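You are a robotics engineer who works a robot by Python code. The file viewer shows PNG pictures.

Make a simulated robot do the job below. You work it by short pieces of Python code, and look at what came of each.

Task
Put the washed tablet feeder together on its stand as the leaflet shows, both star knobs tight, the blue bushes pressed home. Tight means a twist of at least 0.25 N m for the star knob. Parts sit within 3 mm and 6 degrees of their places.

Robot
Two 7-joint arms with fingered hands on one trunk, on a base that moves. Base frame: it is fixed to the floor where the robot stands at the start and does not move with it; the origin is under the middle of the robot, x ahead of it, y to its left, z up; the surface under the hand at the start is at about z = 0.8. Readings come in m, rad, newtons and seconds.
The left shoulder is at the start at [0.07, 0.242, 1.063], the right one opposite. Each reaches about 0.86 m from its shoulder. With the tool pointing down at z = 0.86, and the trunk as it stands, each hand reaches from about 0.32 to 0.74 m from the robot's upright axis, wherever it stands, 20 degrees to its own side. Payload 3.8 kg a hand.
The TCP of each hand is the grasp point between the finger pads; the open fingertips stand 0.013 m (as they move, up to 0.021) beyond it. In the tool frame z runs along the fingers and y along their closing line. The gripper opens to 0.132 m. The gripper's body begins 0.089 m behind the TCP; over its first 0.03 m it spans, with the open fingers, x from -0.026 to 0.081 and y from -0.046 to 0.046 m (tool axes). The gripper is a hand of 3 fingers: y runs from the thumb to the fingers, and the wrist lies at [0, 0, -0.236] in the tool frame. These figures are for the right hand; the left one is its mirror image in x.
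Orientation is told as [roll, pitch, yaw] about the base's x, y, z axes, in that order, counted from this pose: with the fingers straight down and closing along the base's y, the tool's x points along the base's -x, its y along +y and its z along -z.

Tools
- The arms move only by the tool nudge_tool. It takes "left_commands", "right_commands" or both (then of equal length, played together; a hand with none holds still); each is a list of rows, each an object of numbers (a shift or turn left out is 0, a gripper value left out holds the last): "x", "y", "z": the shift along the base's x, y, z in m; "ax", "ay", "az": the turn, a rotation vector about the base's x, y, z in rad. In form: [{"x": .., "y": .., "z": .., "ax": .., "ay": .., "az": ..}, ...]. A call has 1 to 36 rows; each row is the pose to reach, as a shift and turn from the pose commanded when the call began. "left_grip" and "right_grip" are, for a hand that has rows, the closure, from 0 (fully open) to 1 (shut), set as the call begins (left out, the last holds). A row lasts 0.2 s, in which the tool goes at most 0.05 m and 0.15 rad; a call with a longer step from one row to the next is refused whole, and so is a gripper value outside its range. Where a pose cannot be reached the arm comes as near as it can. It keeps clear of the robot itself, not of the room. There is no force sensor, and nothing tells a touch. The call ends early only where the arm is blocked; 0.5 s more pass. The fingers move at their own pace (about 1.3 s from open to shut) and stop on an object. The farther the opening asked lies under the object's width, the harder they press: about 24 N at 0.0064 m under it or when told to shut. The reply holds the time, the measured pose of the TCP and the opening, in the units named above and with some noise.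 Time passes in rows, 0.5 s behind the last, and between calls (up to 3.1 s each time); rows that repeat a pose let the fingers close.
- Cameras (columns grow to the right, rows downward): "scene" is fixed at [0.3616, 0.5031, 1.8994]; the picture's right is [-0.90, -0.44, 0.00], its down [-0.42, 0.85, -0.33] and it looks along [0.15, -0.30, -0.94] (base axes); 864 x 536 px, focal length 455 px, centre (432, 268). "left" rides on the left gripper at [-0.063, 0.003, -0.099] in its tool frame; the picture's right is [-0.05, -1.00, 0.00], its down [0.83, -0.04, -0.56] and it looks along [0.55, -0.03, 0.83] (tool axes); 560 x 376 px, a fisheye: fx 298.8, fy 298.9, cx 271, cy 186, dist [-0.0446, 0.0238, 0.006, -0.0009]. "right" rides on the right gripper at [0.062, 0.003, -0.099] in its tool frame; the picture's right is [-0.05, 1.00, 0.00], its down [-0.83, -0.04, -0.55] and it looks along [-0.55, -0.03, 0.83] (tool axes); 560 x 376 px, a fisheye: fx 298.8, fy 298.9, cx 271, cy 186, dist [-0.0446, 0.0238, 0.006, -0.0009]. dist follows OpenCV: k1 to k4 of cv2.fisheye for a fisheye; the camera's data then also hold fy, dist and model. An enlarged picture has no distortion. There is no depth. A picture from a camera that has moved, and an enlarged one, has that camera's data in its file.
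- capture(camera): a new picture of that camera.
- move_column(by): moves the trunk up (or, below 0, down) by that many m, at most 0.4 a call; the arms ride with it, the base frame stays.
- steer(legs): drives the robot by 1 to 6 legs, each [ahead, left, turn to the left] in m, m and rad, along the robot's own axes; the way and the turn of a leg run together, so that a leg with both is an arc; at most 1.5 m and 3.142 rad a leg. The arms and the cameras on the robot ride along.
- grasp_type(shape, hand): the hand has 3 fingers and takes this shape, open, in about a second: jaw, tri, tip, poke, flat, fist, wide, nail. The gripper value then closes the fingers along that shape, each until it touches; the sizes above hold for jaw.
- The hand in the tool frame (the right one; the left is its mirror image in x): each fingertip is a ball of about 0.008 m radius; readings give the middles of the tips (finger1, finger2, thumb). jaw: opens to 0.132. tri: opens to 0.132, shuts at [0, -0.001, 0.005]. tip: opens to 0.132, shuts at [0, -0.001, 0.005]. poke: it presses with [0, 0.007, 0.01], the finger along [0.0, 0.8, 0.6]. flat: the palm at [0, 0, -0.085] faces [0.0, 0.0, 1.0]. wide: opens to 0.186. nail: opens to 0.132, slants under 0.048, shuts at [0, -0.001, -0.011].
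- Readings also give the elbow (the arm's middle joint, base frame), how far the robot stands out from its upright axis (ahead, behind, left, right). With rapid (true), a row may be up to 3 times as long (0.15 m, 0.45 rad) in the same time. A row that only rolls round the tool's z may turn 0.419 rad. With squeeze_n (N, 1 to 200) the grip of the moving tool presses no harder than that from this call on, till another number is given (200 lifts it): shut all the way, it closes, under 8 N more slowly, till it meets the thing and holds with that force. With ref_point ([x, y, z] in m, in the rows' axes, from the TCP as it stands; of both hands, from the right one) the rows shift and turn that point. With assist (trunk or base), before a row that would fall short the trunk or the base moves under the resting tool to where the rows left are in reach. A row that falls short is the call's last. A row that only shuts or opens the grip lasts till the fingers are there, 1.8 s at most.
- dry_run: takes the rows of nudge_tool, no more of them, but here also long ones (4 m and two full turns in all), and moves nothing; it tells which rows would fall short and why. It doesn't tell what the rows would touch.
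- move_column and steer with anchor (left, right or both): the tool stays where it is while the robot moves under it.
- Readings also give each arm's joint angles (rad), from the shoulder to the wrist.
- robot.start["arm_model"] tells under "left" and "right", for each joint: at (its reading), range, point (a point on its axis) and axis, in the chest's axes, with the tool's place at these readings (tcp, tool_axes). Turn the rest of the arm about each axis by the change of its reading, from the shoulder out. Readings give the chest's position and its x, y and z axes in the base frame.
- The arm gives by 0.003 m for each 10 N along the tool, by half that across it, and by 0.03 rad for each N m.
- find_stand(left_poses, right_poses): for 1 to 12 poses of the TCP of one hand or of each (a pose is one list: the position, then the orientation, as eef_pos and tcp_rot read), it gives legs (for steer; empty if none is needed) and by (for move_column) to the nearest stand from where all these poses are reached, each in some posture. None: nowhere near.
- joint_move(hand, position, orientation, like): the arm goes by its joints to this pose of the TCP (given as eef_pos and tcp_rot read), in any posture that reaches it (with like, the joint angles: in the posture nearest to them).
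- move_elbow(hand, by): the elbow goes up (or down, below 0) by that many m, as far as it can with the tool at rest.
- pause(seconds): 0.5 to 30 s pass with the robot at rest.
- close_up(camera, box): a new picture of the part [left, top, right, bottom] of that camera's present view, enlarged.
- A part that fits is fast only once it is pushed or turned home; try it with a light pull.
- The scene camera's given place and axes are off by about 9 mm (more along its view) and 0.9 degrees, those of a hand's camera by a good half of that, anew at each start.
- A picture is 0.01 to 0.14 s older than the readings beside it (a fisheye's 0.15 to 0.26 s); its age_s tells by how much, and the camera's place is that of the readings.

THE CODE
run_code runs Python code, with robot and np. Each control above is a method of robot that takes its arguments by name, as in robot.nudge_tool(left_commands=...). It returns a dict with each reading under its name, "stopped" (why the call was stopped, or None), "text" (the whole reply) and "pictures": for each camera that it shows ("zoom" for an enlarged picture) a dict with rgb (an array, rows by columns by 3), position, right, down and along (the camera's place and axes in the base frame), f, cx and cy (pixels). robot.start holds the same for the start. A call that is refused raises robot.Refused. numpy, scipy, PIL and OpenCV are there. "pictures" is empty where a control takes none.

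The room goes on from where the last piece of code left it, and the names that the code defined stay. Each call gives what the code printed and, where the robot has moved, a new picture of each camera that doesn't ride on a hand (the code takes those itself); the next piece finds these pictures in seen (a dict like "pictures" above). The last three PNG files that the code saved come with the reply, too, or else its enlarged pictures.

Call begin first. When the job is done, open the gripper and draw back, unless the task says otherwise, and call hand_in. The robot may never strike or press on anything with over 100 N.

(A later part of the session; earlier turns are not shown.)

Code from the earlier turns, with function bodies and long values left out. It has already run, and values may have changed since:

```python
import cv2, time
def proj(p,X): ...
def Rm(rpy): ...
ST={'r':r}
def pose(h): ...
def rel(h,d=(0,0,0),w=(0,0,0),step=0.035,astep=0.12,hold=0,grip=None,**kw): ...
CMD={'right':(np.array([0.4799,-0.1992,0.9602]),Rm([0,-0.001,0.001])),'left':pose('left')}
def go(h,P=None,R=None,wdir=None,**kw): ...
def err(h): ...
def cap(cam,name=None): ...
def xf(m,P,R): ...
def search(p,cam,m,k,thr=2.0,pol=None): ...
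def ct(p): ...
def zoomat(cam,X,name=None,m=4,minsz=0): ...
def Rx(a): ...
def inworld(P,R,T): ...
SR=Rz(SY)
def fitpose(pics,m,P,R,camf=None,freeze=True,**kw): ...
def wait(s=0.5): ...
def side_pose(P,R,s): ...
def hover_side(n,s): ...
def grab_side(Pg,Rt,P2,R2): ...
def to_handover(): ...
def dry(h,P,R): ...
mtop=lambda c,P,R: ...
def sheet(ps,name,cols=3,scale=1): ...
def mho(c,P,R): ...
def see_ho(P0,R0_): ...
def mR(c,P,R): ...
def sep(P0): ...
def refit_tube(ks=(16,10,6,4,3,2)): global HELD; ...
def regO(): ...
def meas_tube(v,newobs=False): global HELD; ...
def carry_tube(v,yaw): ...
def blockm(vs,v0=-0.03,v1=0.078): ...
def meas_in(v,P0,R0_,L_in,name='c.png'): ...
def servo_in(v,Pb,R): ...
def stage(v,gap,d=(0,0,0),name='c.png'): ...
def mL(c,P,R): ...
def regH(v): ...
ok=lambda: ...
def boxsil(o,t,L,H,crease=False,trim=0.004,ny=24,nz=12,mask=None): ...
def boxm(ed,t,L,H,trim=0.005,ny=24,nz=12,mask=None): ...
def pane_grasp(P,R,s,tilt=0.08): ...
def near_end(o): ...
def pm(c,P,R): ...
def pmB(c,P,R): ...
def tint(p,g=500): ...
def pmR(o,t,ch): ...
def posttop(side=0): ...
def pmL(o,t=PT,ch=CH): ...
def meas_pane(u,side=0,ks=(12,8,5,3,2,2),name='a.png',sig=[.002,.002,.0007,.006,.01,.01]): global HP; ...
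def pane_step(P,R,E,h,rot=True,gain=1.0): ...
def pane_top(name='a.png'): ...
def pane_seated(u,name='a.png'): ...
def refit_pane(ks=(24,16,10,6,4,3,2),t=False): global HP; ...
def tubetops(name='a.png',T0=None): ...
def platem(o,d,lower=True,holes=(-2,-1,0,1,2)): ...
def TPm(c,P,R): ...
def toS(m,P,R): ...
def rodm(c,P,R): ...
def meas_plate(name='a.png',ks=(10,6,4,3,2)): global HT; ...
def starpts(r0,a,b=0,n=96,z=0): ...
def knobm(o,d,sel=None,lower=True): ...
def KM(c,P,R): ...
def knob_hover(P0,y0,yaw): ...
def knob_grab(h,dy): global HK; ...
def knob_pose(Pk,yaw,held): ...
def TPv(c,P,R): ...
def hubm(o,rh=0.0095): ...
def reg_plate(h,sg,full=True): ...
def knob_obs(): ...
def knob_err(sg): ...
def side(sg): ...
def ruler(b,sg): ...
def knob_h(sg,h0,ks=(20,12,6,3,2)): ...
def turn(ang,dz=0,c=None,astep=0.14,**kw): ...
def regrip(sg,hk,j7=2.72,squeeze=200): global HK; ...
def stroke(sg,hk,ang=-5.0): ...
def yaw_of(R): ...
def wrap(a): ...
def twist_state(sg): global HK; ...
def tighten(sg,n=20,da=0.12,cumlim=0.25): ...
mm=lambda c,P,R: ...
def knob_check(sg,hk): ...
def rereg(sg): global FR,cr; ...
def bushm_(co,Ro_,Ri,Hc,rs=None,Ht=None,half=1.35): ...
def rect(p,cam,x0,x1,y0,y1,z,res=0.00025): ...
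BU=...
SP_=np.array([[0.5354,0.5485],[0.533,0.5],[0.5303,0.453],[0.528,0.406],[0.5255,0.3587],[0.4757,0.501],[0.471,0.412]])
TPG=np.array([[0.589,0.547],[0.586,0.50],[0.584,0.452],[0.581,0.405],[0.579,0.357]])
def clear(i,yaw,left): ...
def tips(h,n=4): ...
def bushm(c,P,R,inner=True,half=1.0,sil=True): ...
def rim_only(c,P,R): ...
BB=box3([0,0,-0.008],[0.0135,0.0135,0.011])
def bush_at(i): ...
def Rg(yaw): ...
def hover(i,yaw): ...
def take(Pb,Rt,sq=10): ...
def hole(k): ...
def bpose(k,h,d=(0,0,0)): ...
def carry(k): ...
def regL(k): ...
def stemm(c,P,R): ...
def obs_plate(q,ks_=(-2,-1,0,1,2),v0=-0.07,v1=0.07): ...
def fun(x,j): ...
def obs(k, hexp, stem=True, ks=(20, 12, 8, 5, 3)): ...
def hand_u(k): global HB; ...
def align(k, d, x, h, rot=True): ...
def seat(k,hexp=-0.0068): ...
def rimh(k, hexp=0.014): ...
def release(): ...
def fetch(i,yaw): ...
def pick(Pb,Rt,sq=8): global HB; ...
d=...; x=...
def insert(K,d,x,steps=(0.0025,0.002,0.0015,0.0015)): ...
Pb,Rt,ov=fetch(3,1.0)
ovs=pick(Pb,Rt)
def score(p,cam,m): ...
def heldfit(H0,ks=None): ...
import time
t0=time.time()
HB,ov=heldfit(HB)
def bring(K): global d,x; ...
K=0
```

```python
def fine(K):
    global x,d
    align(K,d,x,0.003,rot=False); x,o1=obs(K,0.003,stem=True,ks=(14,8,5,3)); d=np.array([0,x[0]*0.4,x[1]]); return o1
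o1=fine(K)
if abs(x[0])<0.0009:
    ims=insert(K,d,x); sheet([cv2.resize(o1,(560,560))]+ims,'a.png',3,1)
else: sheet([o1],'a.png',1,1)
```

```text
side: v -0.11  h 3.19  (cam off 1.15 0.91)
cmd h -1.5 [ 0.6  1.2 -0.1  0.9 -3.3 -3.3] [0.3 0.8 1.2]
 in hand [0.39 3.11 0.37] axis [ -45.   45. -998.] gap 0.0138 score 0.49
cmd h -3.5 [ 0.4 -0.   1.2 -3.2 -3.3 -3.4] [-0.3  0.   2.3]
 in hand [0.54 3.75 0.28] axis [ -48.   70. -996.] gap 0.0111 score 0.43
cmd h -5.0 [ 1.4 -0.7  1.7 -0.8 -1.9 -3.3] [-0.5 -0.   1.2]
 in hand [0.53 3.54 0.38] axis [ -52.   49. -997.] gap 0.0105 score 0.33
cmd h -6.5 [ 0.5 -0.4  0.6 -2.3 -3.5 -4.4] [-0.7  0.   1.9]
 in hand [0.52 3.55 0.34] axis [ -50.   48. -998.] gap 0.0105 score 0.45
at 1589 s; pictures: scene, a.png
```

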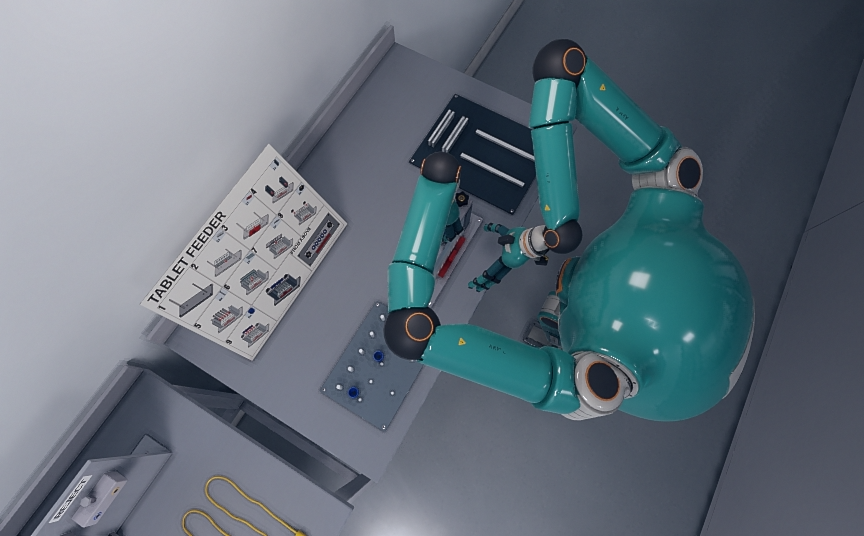

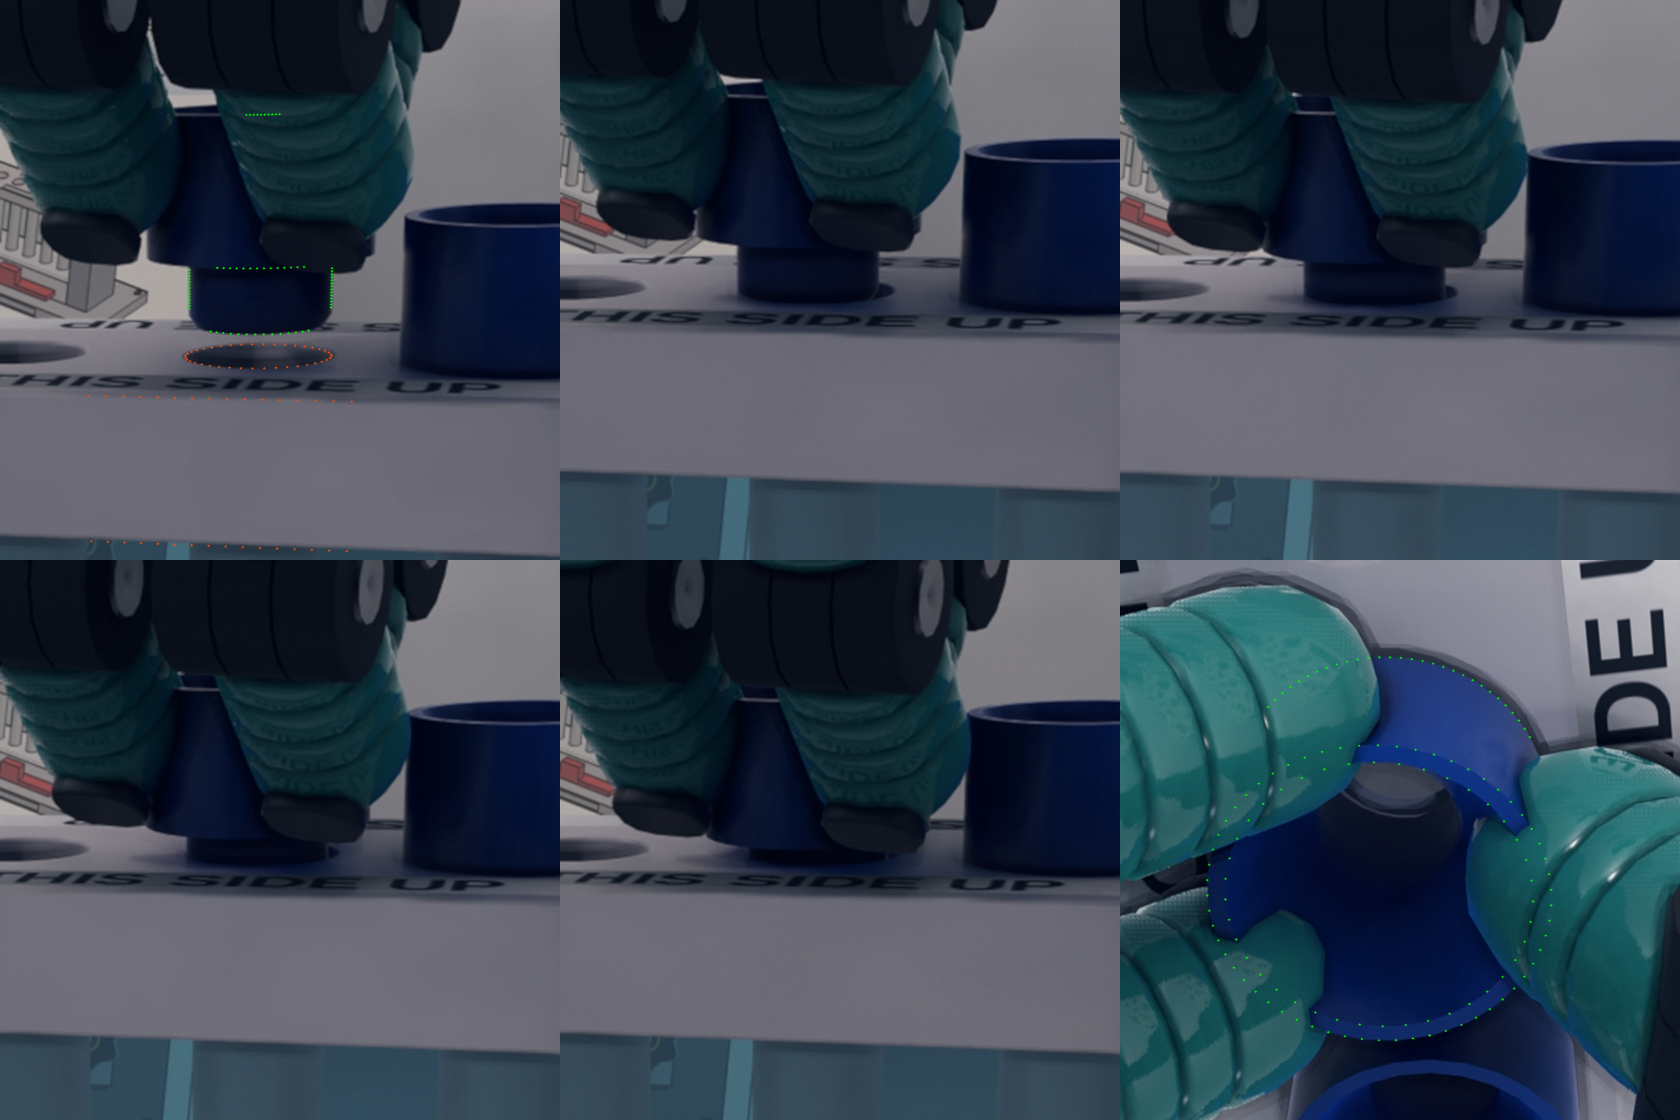

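```python
rel('left',SR@[0,-0.0005,-0.0025],step=0.0013); wait(0.6); print(err('left').round(1)); z0=rimh(K)
release(); r_,im,z=seat(K)
sheet([cv2.resize(z0['rgb'][::-1,::-1].copy(),None,fx=1.5,fy=1.5),im],'a.png',2,1)
```

```text
[ 2.3 -0.1  2.4 -3.9 -2.1 -1.3]
 open 0.0413 [[-11.7, 28.2, 5.0], [11.9, 28.2, 5.4], [-0.1, -29.2, 4.2]]
  bush 0: v -0.13 rim above plate 13.44 mm, tilt 22 mrad
at 1594 s; pictures: scene, a.png
```

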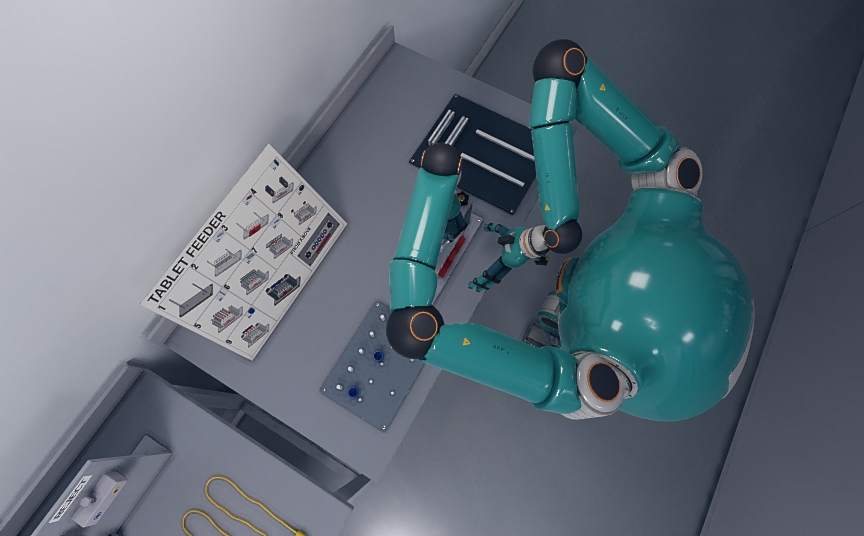

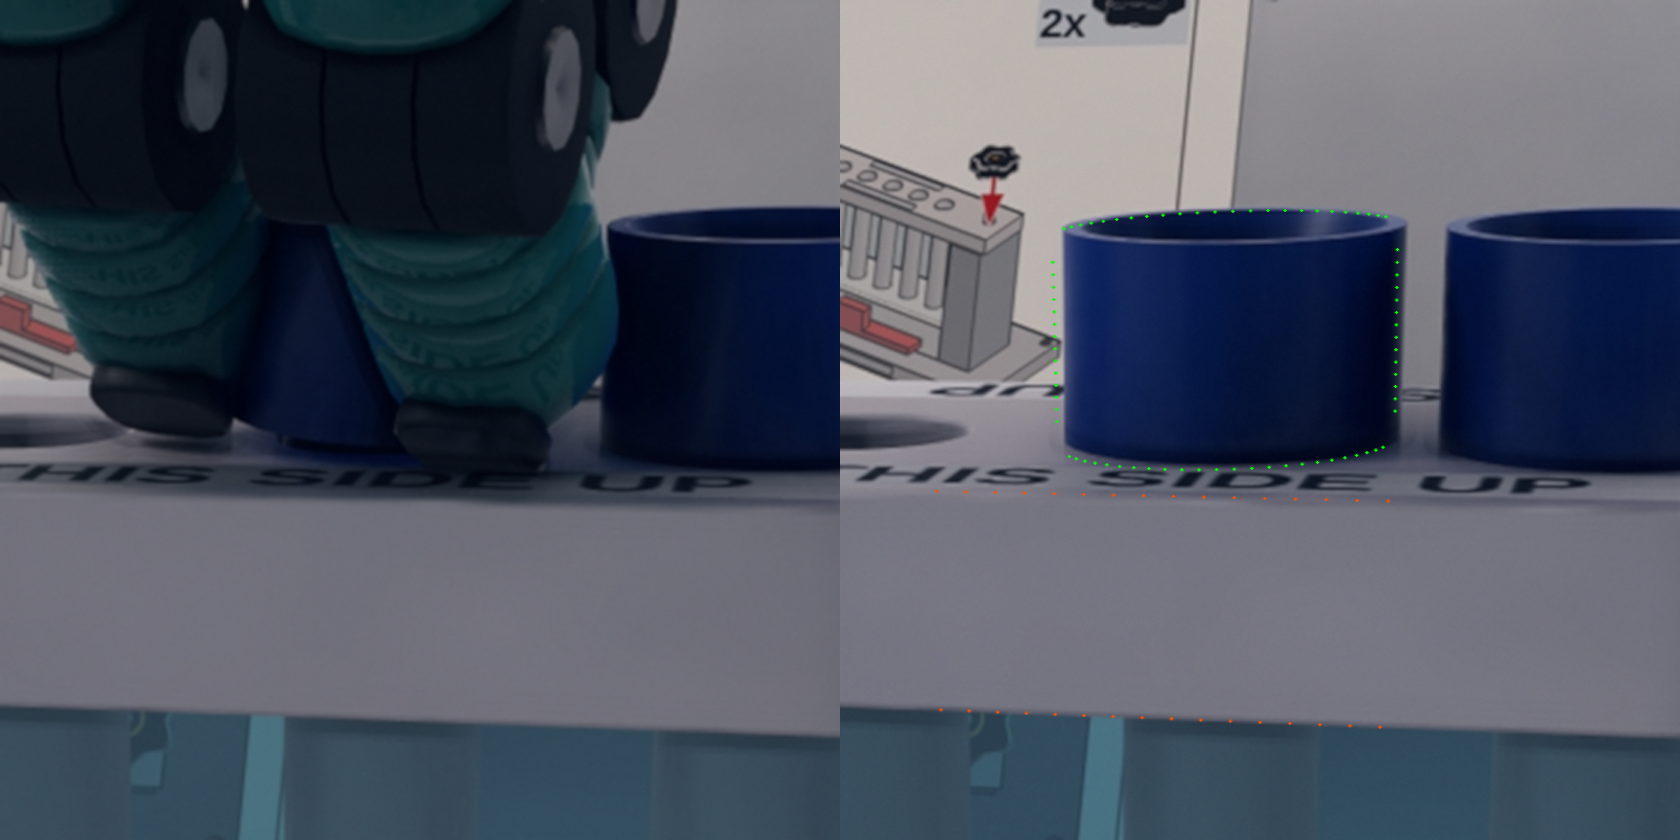

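```python
def clear2(i,yaw):
    R=Rm([0,0,yaw]); out=[]
    for ext,obs_,r in((0.029,SP_,0.0038),(0.046,TPG,0.0045)):
        pts=[(x_,y-0.0015) for x_ in(-0.012,0.012) for y in np.linspace(0.0145,ext,8)]+[(0,-y-0.0015) for y in np.linspace(0.0145,ext,8)]
        X=np.array([(BU[i]+R@[a,b,0])[:2] for a,b in pts])
        out.append(int(round(1000*min(np.linalg.norm(X-o,axis=1).min()-r-0.009 for o in obs_))))
    return tuple(out)
for i in(2,4): print(i,[(float(round(y,1)),clear2(i,y)) for y in np.arange(-1.0,3.4,0.1)])
```

```text
2 [(-1.0, (6, -12)), (-0.9, (3, -11)), (-0.8, (0, -7)), (-0.7, (-2, -4)), (-0.6, (-4, -1)), (-0.5, (-6, 3)), (-0.4, (-5, 5)), (-0.3, (-5, 8)), (-0.2, (-7, 10)), (-0.1, (-8, 12)), (-0.0, (-10, 13)), (0.1, (-11, 15)), (0.2, (-12, 15)), (0.3, (-11, 10)), (0.4, (-9, 6)), (0.5, (-7, 1)), (0.6, (-6, -3)), (0.7, (-4, -8)), (0.8, (-2, -11)), (0.9, (-2, -8)), (1.0, (-4, -4)), (1.1, (-6, 1)), (1.2, (-8, 6)), (1.3, (-10, 9)), (1.4, (-12, 6)), (1.5, (-12, 2)), (1.6, (-11, -2)), (1.7, (-9, -6)), (1.8, (-8, -10)), (1.9, (-6, -11)), (2.0, (-5, -8)), (2.1, (-4, -5)), (2.2, (-5, -1)), (2.3, (-5, 3)), (2.4, (-4, 7)), (2.5, (-1, 10)), (2.6, (1, 12)), (2.7, (2, 13)), (2.8, (-1, 16)), (2.9, (-3, 17)), (3.0, (-5, 15)), (3.1, (-5, 12)), (3.2, (-4, 8)), (3.3, (-2, 4))]
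4 [(-1.0, (6, -13)), (-0.9, (7, -10)), (-0.8, (6, -7)), (-0.7, (4, -5)), (-0.6, (3, -2)), (-0.5, (3, 0)), (-0.4, (4, 2)), (-0.3, (2, 4)), (-0.2, (1, 5)), (-0.1, (-1, 7)), (-0.0, (-3, 8)), (0.1, (-5, 10)), (0.2, (-6, 8)), (0.3, (-7, 3)), (0.4, (-9, -2)), (0.5, (-11, -6)), (0.6, (-12, -10)), (0.7, (-11, -10)), (0.8, (-9, -5)), (0.9, (-7, -1)), (1.0, (-5, 4)), (1.1, (-3, 8)), (1.2, (-1, 5)), (1.3, (-3, 2)), (1.4, (-5, -1)), (1.5, (-8, -4)), (1.6, (-10, -8)), (1.7, (-12, -11)), (1.8, (-12, -13)), (1.9, (-10, -9)), (2.0, (-9, -6)), (2.1, (-7, -3)), (2.2, (-6, 0)), (2.3, (-4, 3)), (2.4, (-3, 6)), (2.5, (-1, 9)), (2.6, (1, 11)), (2.7, (3, 13)), (2.8, (4, 15)), (2.9, (4, 13)), (3.0, (4, 10)), (3.1, (4, 6)), (3.2, (5, 2)), (3.3, (6, -2))]
at 1594 s; pictures: none, as the robot has not moved
```

```python
Pb,Rt,ov=fetch(2,2.65)
sheet([ov,cap('left')],'a.png',2,1)
```

```text
bush 2 at [-0.06  0.58  0.  ] free z [-0.18  0.64  0.3 ]
left cmd [0.546  0.4409 0.855 ] [0.035 0.    2.65 ] err [ 1.2 -0.1  0.9  2.3  2.2 -3. ] gap 0.0382 q [ 1.98  1.56 -1.63  1.87 -1.36  1.31  1.78] t 1600.9
at 1601 s; pictures: scene, a.png
```

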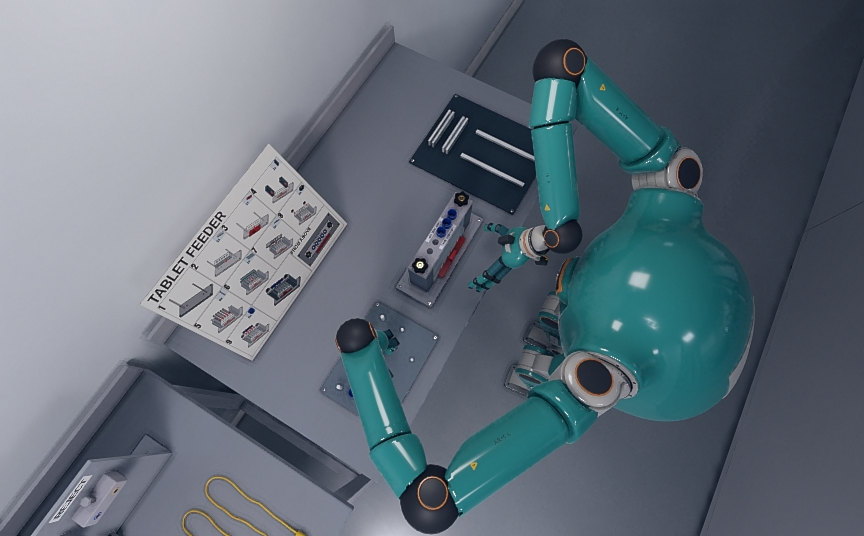

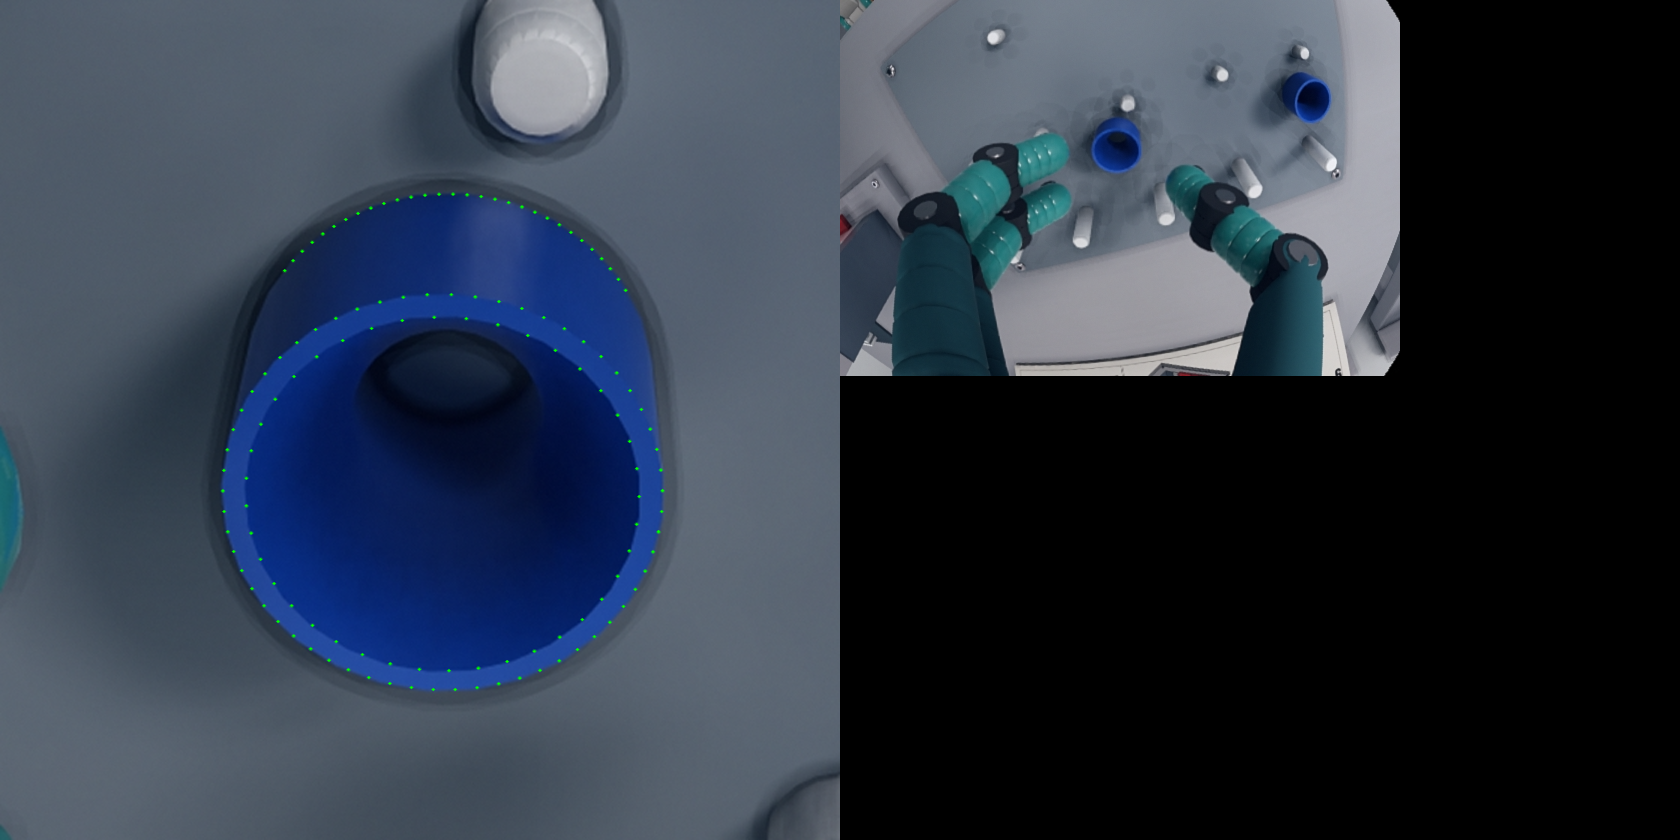

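```python
ovs=pick(Pb,Rt); sheet(ovs,'a.png',3,1)
```

```text
before closing [0.01 1.48 1.29]
 gap 0.0165 0.0167 [[-12.1, 15.0, 4.4], [12.0, 14.7, 5.0], [-0.1, -17.1, 3.9]]
 in hand [-0.27  0.72  1.04] axis [   -3.    23. -1000.] gap 0.0167 score 0.74
 in hand [-0.27  0.79  1.07] axis [   -7.    24. -1000.] gap 0.0163 score 0.69
at 1607 s; pictures: scene, a.png
```

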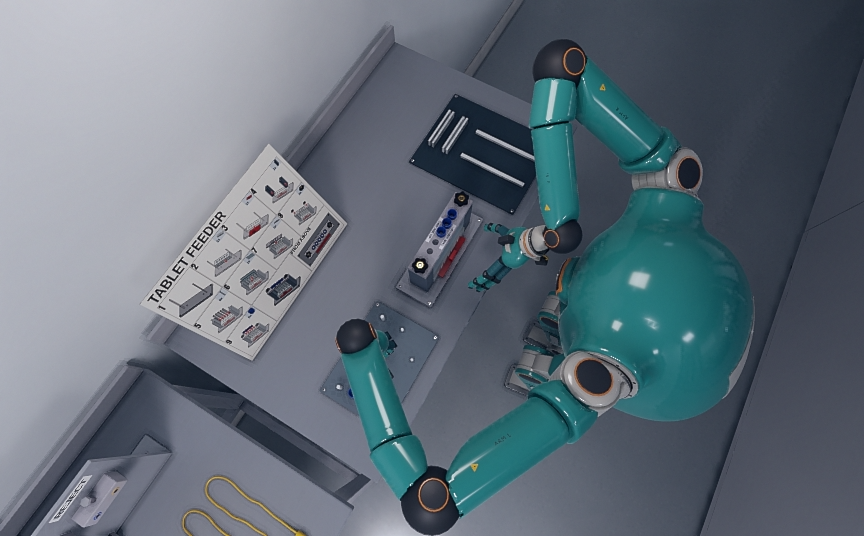

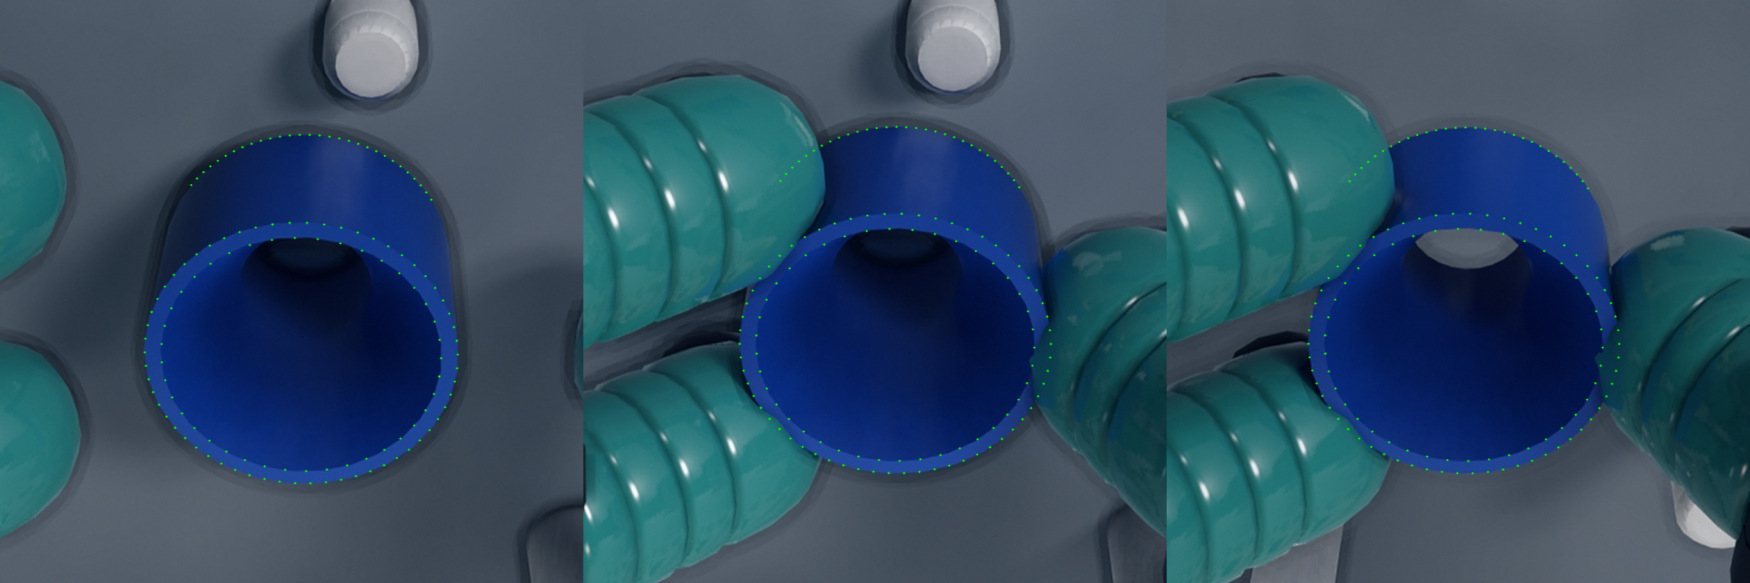

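```python
go('left',[CMD['left'][0][0],CMD['left'][0][1],0.95],CMD['left'][1]); go('left',[0.54,0.40,1.01],Rm([0,0,1.7]))
K=1; bring(K)
```

```text
left cmd [0.5328 0.1568 0.9716] [ 0.024 -0.007  1.315] err [-0.2 -0.2  1.4 -4.   3.6 -4. ] gap 0.0164 q [ 2.29  0.89 -1.44  1.73 -1.2   1.56  1.06] t 1615.2
  side: v 0.01  h 13.67  (cam off -0.46 0.84)
 in hand [-0.29  0.9   0.95] axis [  -6.   33. -999.] gap 0.0164 score 0.64
  hand: stem bottom vs hole [-1.63 -0.66 13.99] tilt [-7.  4.] plate [ 1.14  0.1  -1.17]
  side: v 0.39  h 7.73  (cam off -0.42 0.88)
 in hand [-0.29  0.9   0.95] axis [  -6.   34. -999.] gap 0.0164 score 0.65
  hand: stem bottom vs hole [0.13 0.33 7.86] tilt [-7.  6.] plate [ 0.98 -0.34 -0.66]
at 1617 s; pictures: scene, a.png
```

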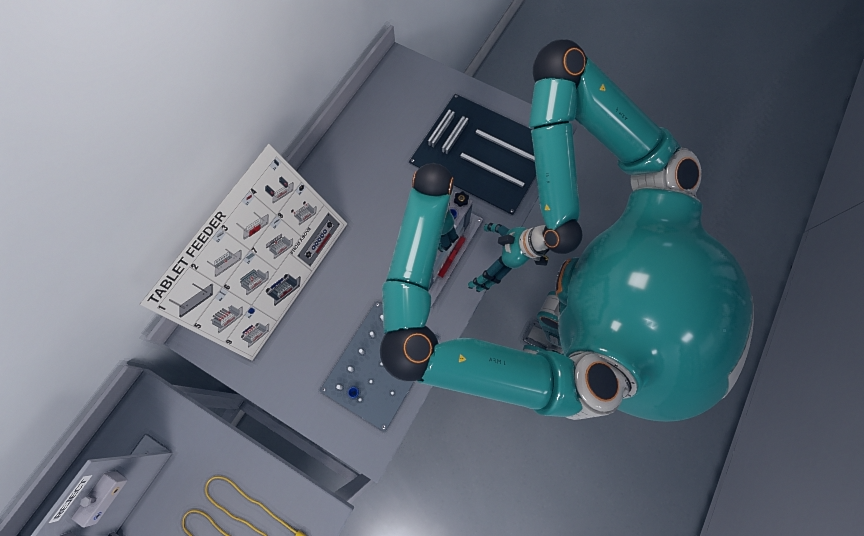

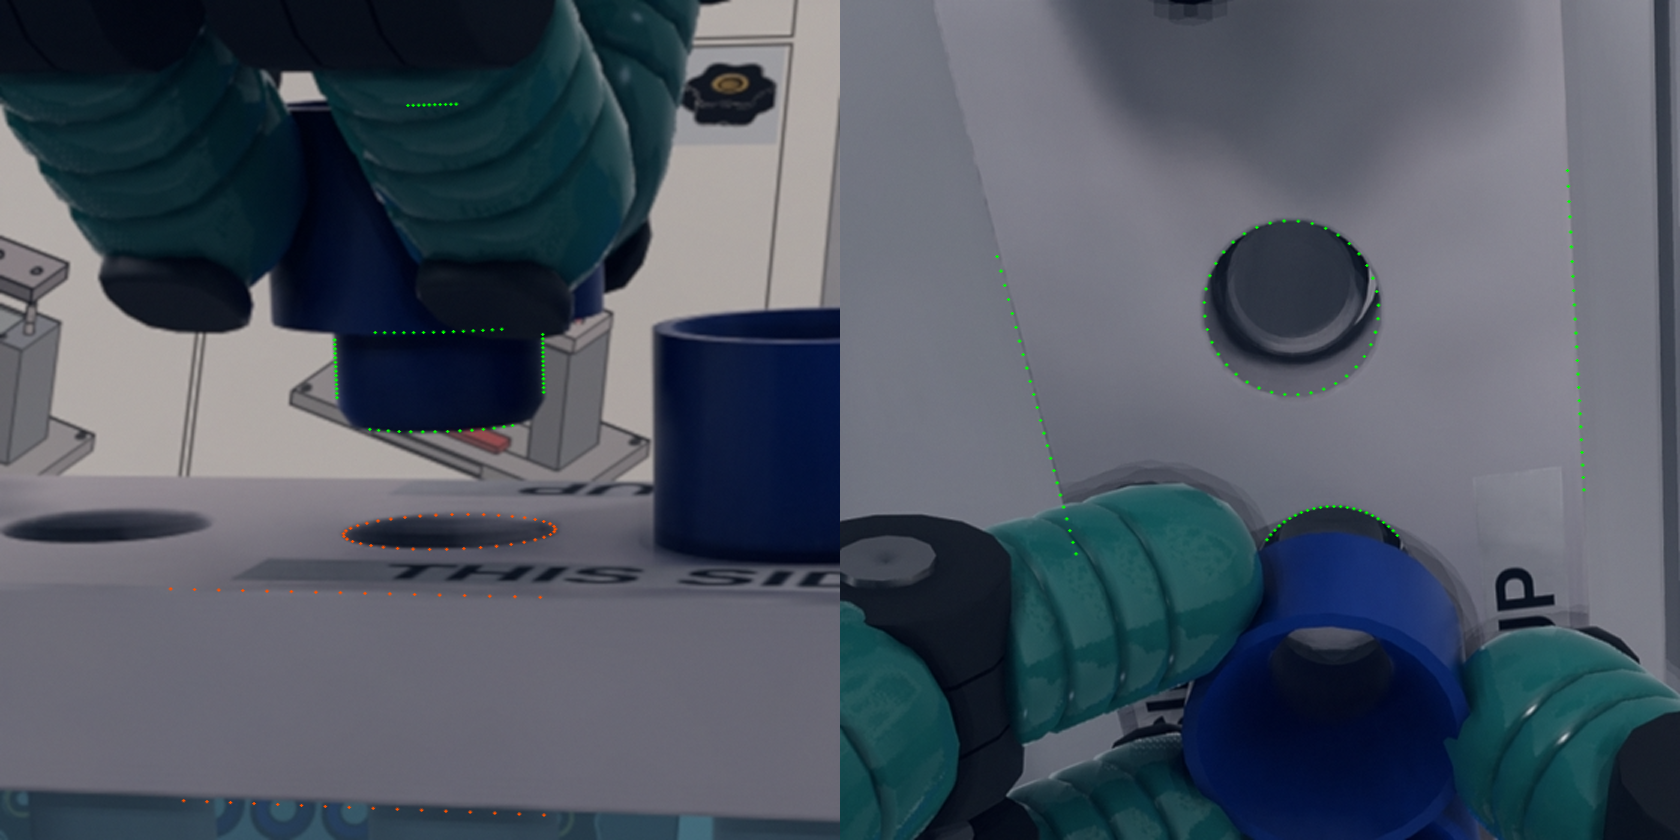

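```python
o1=fine(K)
if abs(x[0])<0.0009:
    ims=insert(K,d,x,steps=(0.0025,0.002,0.002,0.002)); sheet([cv2.resize(o1,(560,560))]+ims,'a.png',3,1)
else: sheet([o1],'a.png',1,1)
```

```text
side: v 0.51  h 3.13  (cam off -0.59 0.92)
cmd h -1.5 [-0.2  0.2  1.4 -4.   3.6 -4. ] [-1.  -0.9  2.3]
 in hand [-0.2   1.01  0.97] axis [  22.   48. -999.] gap 0.0157 score 0.66
cmd h -3.5 [-1.1 -0.1  0.1 -4.   3.6 -4. ] [-0.6  0.1  1.9]
 in hand [-0.6   1.21  0.24] axis [ -24.   48. -999.] gap 0.0155 score 0.52
cmd h -5.5 [-0.8  0.7  0.1 -5.5  1.9 -3. ] [-0.8 -1.   1.6]
 in hand [-0.62  1.21  0.23] axis [ -23.   49. -999.] gap 0.0155 score 0.54
cmd h -7.5 [ 0.2  0.2  1.7 -5.5  1.9 -3. ] [-0.9 -1.1  1.9]
 in hand [-0.87  1.89 -0.85] axis [ -20.   96. -995.] gap 0.0123 score 0.46
at 1624 s; pictures: scene, a.png
```

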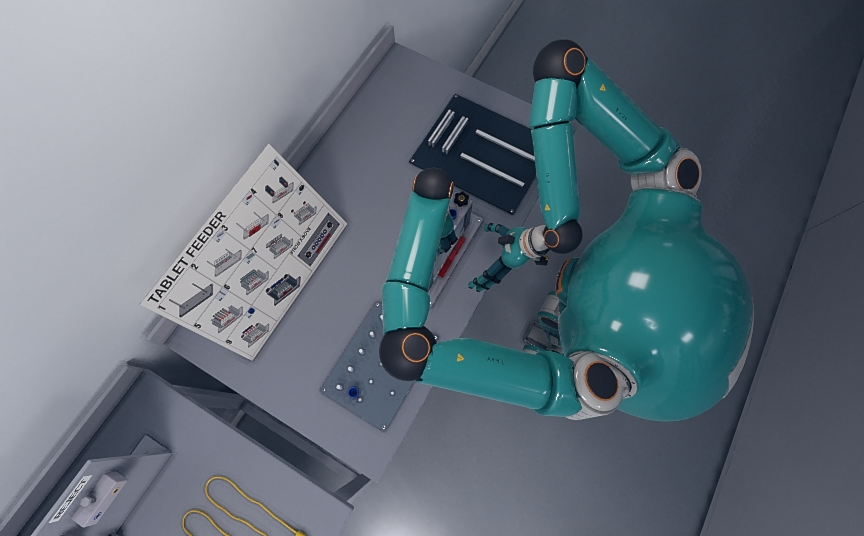

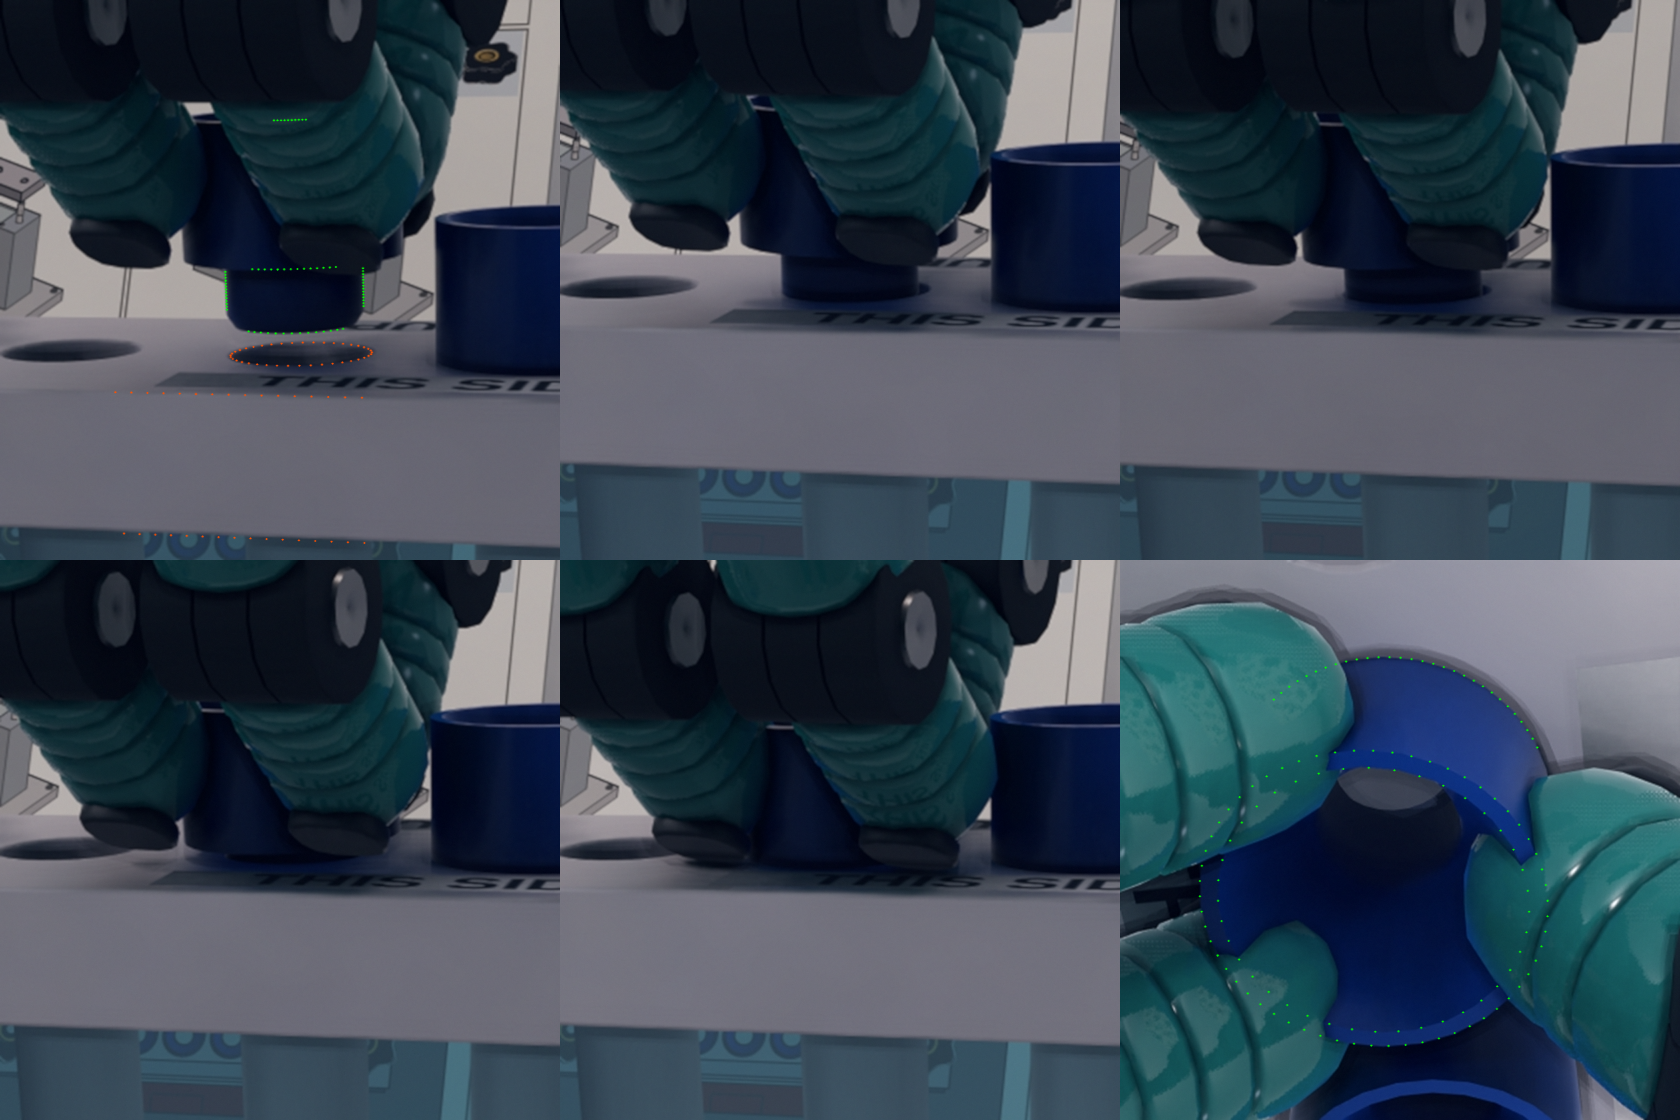

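```python
release(); r_,im,z=seat(K)
if abs(r_-0.014)<0.0015:
    Pb,Rt,ov=fetch(4,2.85)
    sheet([im,ov,cap('left')],'a.png',3,1)
else: sheet([im],'a.png',1,1)
```

```text
open 0.0413 [[-11.9, 28.1, 5.2], [11.5, 27.4, 4.9], [-0.7, -28.6, 4.1]]
  bush 1: v 0.73 rim above plate 13.53 mm, tilt 25 mrad
 bush 4 at [ 0.76 -0.35  0.  ] free z [ 0.64 -0.31  0.28]
left cmd [0.5565 0.5417 0.855 ] [0.035 0.    2.85 ] err [ 1.  -0.3 -0.6 -3.5 -1.  -4. ] gap 0.0372 q [ 1.96  1.67 -1.69  1.68 -1.3   1.3   1.64] t 1635.3
at 1635 s; pictures: scene, a.png
```

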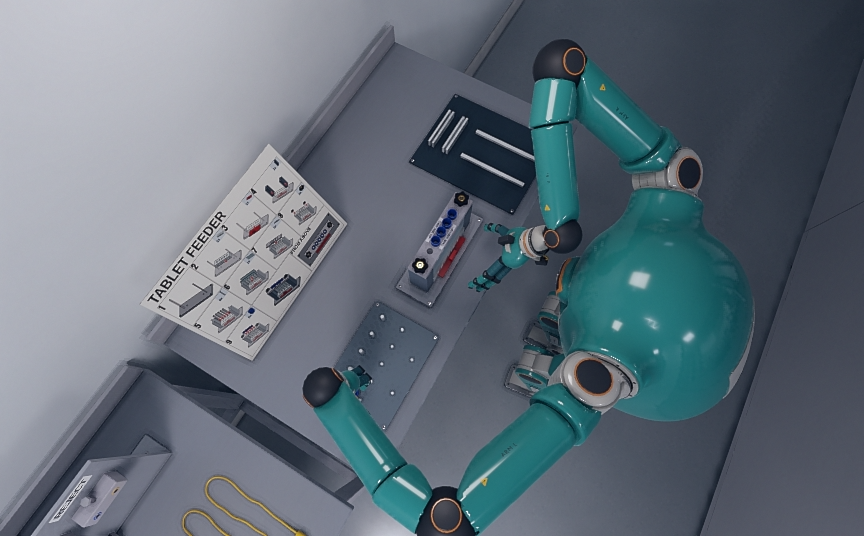

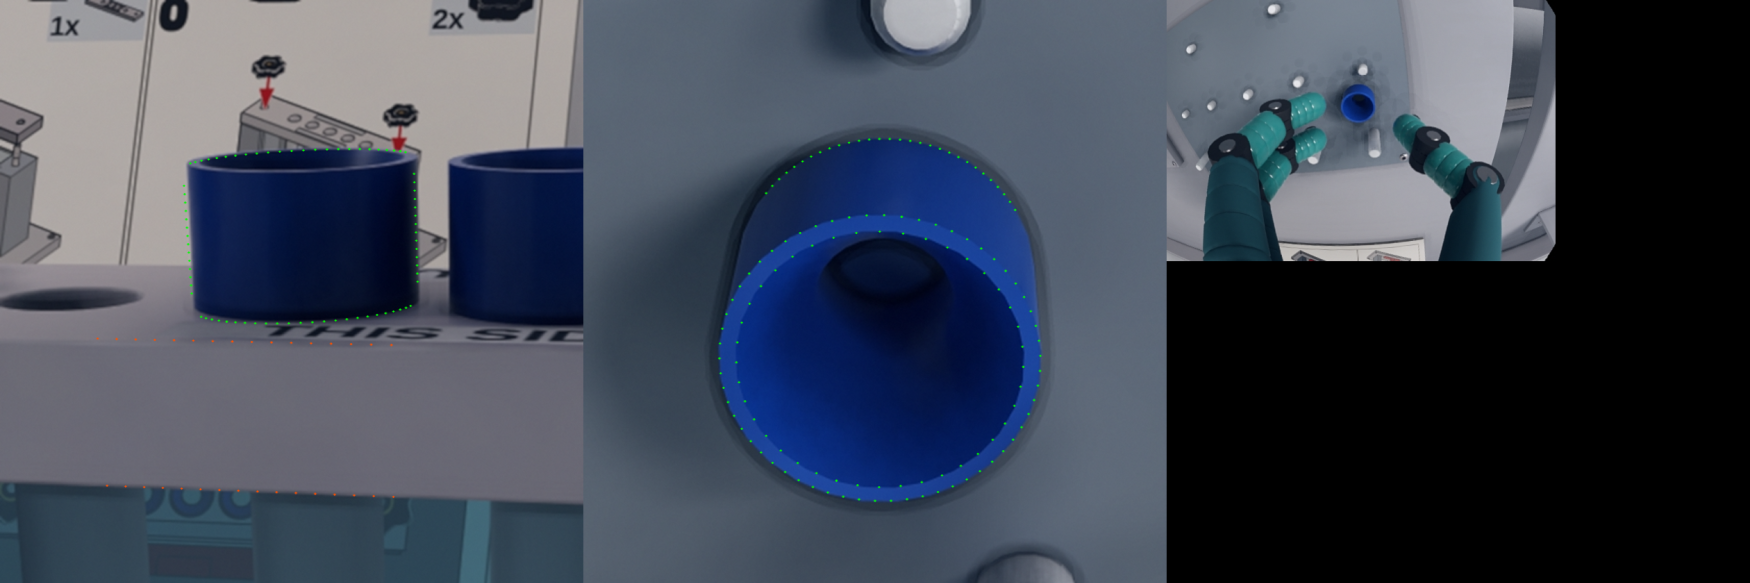

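```python
ovs=pick(Pb,Rt); sheet(ovs,'a.png',3,1)
```

```text
before closing [0.03 0.98 1.26]
 gap 0.0128 0.0117 [[-11.6, 15.9, 6.0], [11.8, 14.1, 5.2], [0.6, -14.6, 4.1]]
 in hand [-0.54  2.08  0.78] axis [ -20.   46. -999.] gap 0.0117 score 0.71
 in hand [-0.47  2.23  0.8 ] axis [  -8.   49. -999.] gap 0.0111 score 0.66
at 1643 s; pictures: scene, a.png
```

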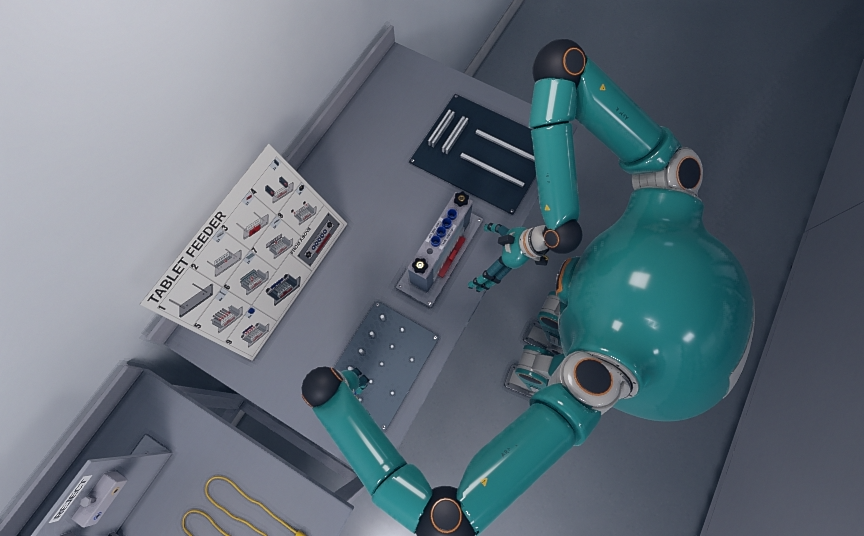

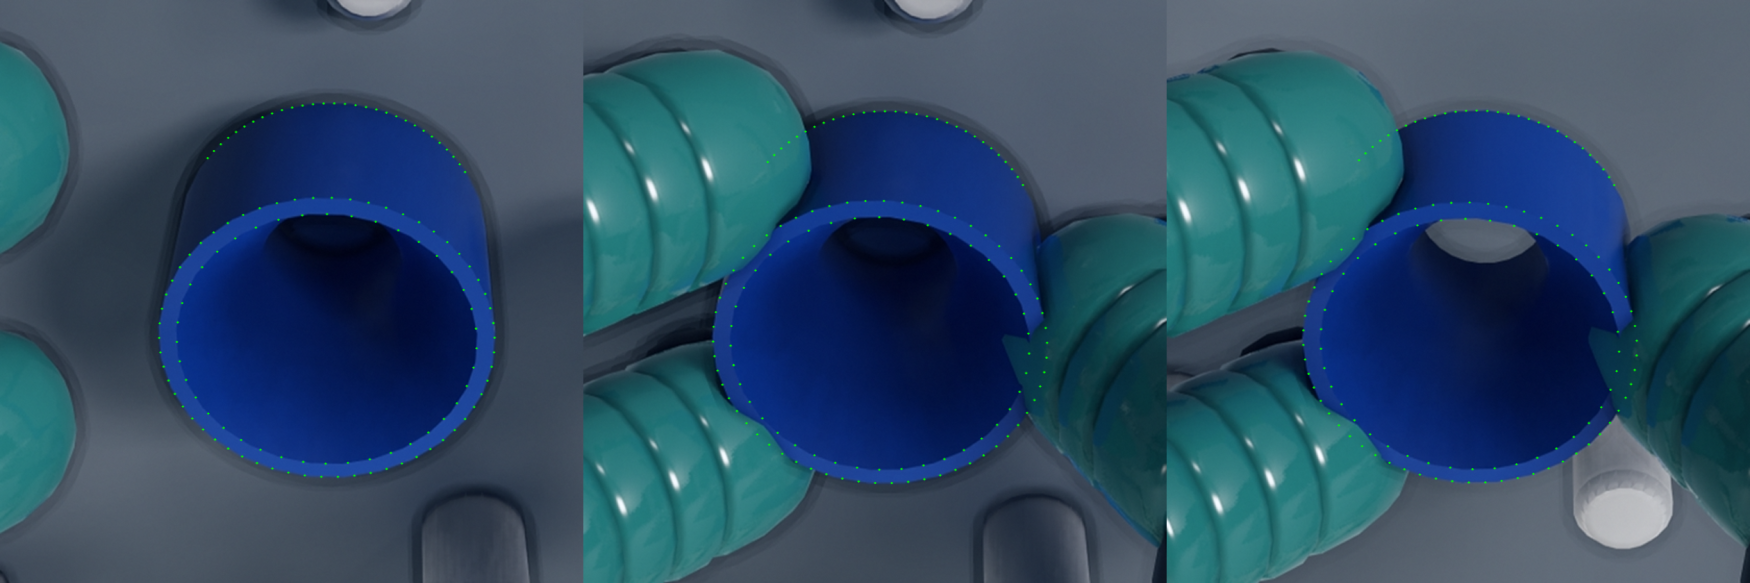

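```python
go('left',[CMD['left'][0][0],CMD['left'][0][1],0.95],CMD['left'][1]); go('left',[0.54,0.40,1.01],Rm([0,0,1.7]))
K=2; bring(K)
```

```text
left cmd [0.5355 0.1822 0.9713] [ 0.049 -0.008  1.315] err [-0.9  0.1  0.9  0.4 -0.2 -1.9] gap 0.011 q [ 2.28  0.95 -1.46  1.74 -1.18  1.57  1.01] t 1650.5
  side: v 0.82  h 13.29  (cam off -0.12 0.21)
 in hand [-0.4   1.86  0.82] axis [ -10.   32. -999.] gap 0.011 score 0.61
  hand: stem bottom vs hole [-1.4   0.21 13.6 ] tilt [17.  0.] plate [ 0.92 -0.3  -1.04]
  side: v -0.34  h 7.73  (cam off -0.36 0.26)
 in hand [-0.44  1.86  0.71] axis [ -11.   33. -999.] gap 0.011 score 0.57
  hand: stem bottom vs hole [-0.27 -0.65  8.26] tilt [3. 3.] plate [ 1.45 -0.24 -1.31]
at 1652 s; pictures: scene, a.png
```

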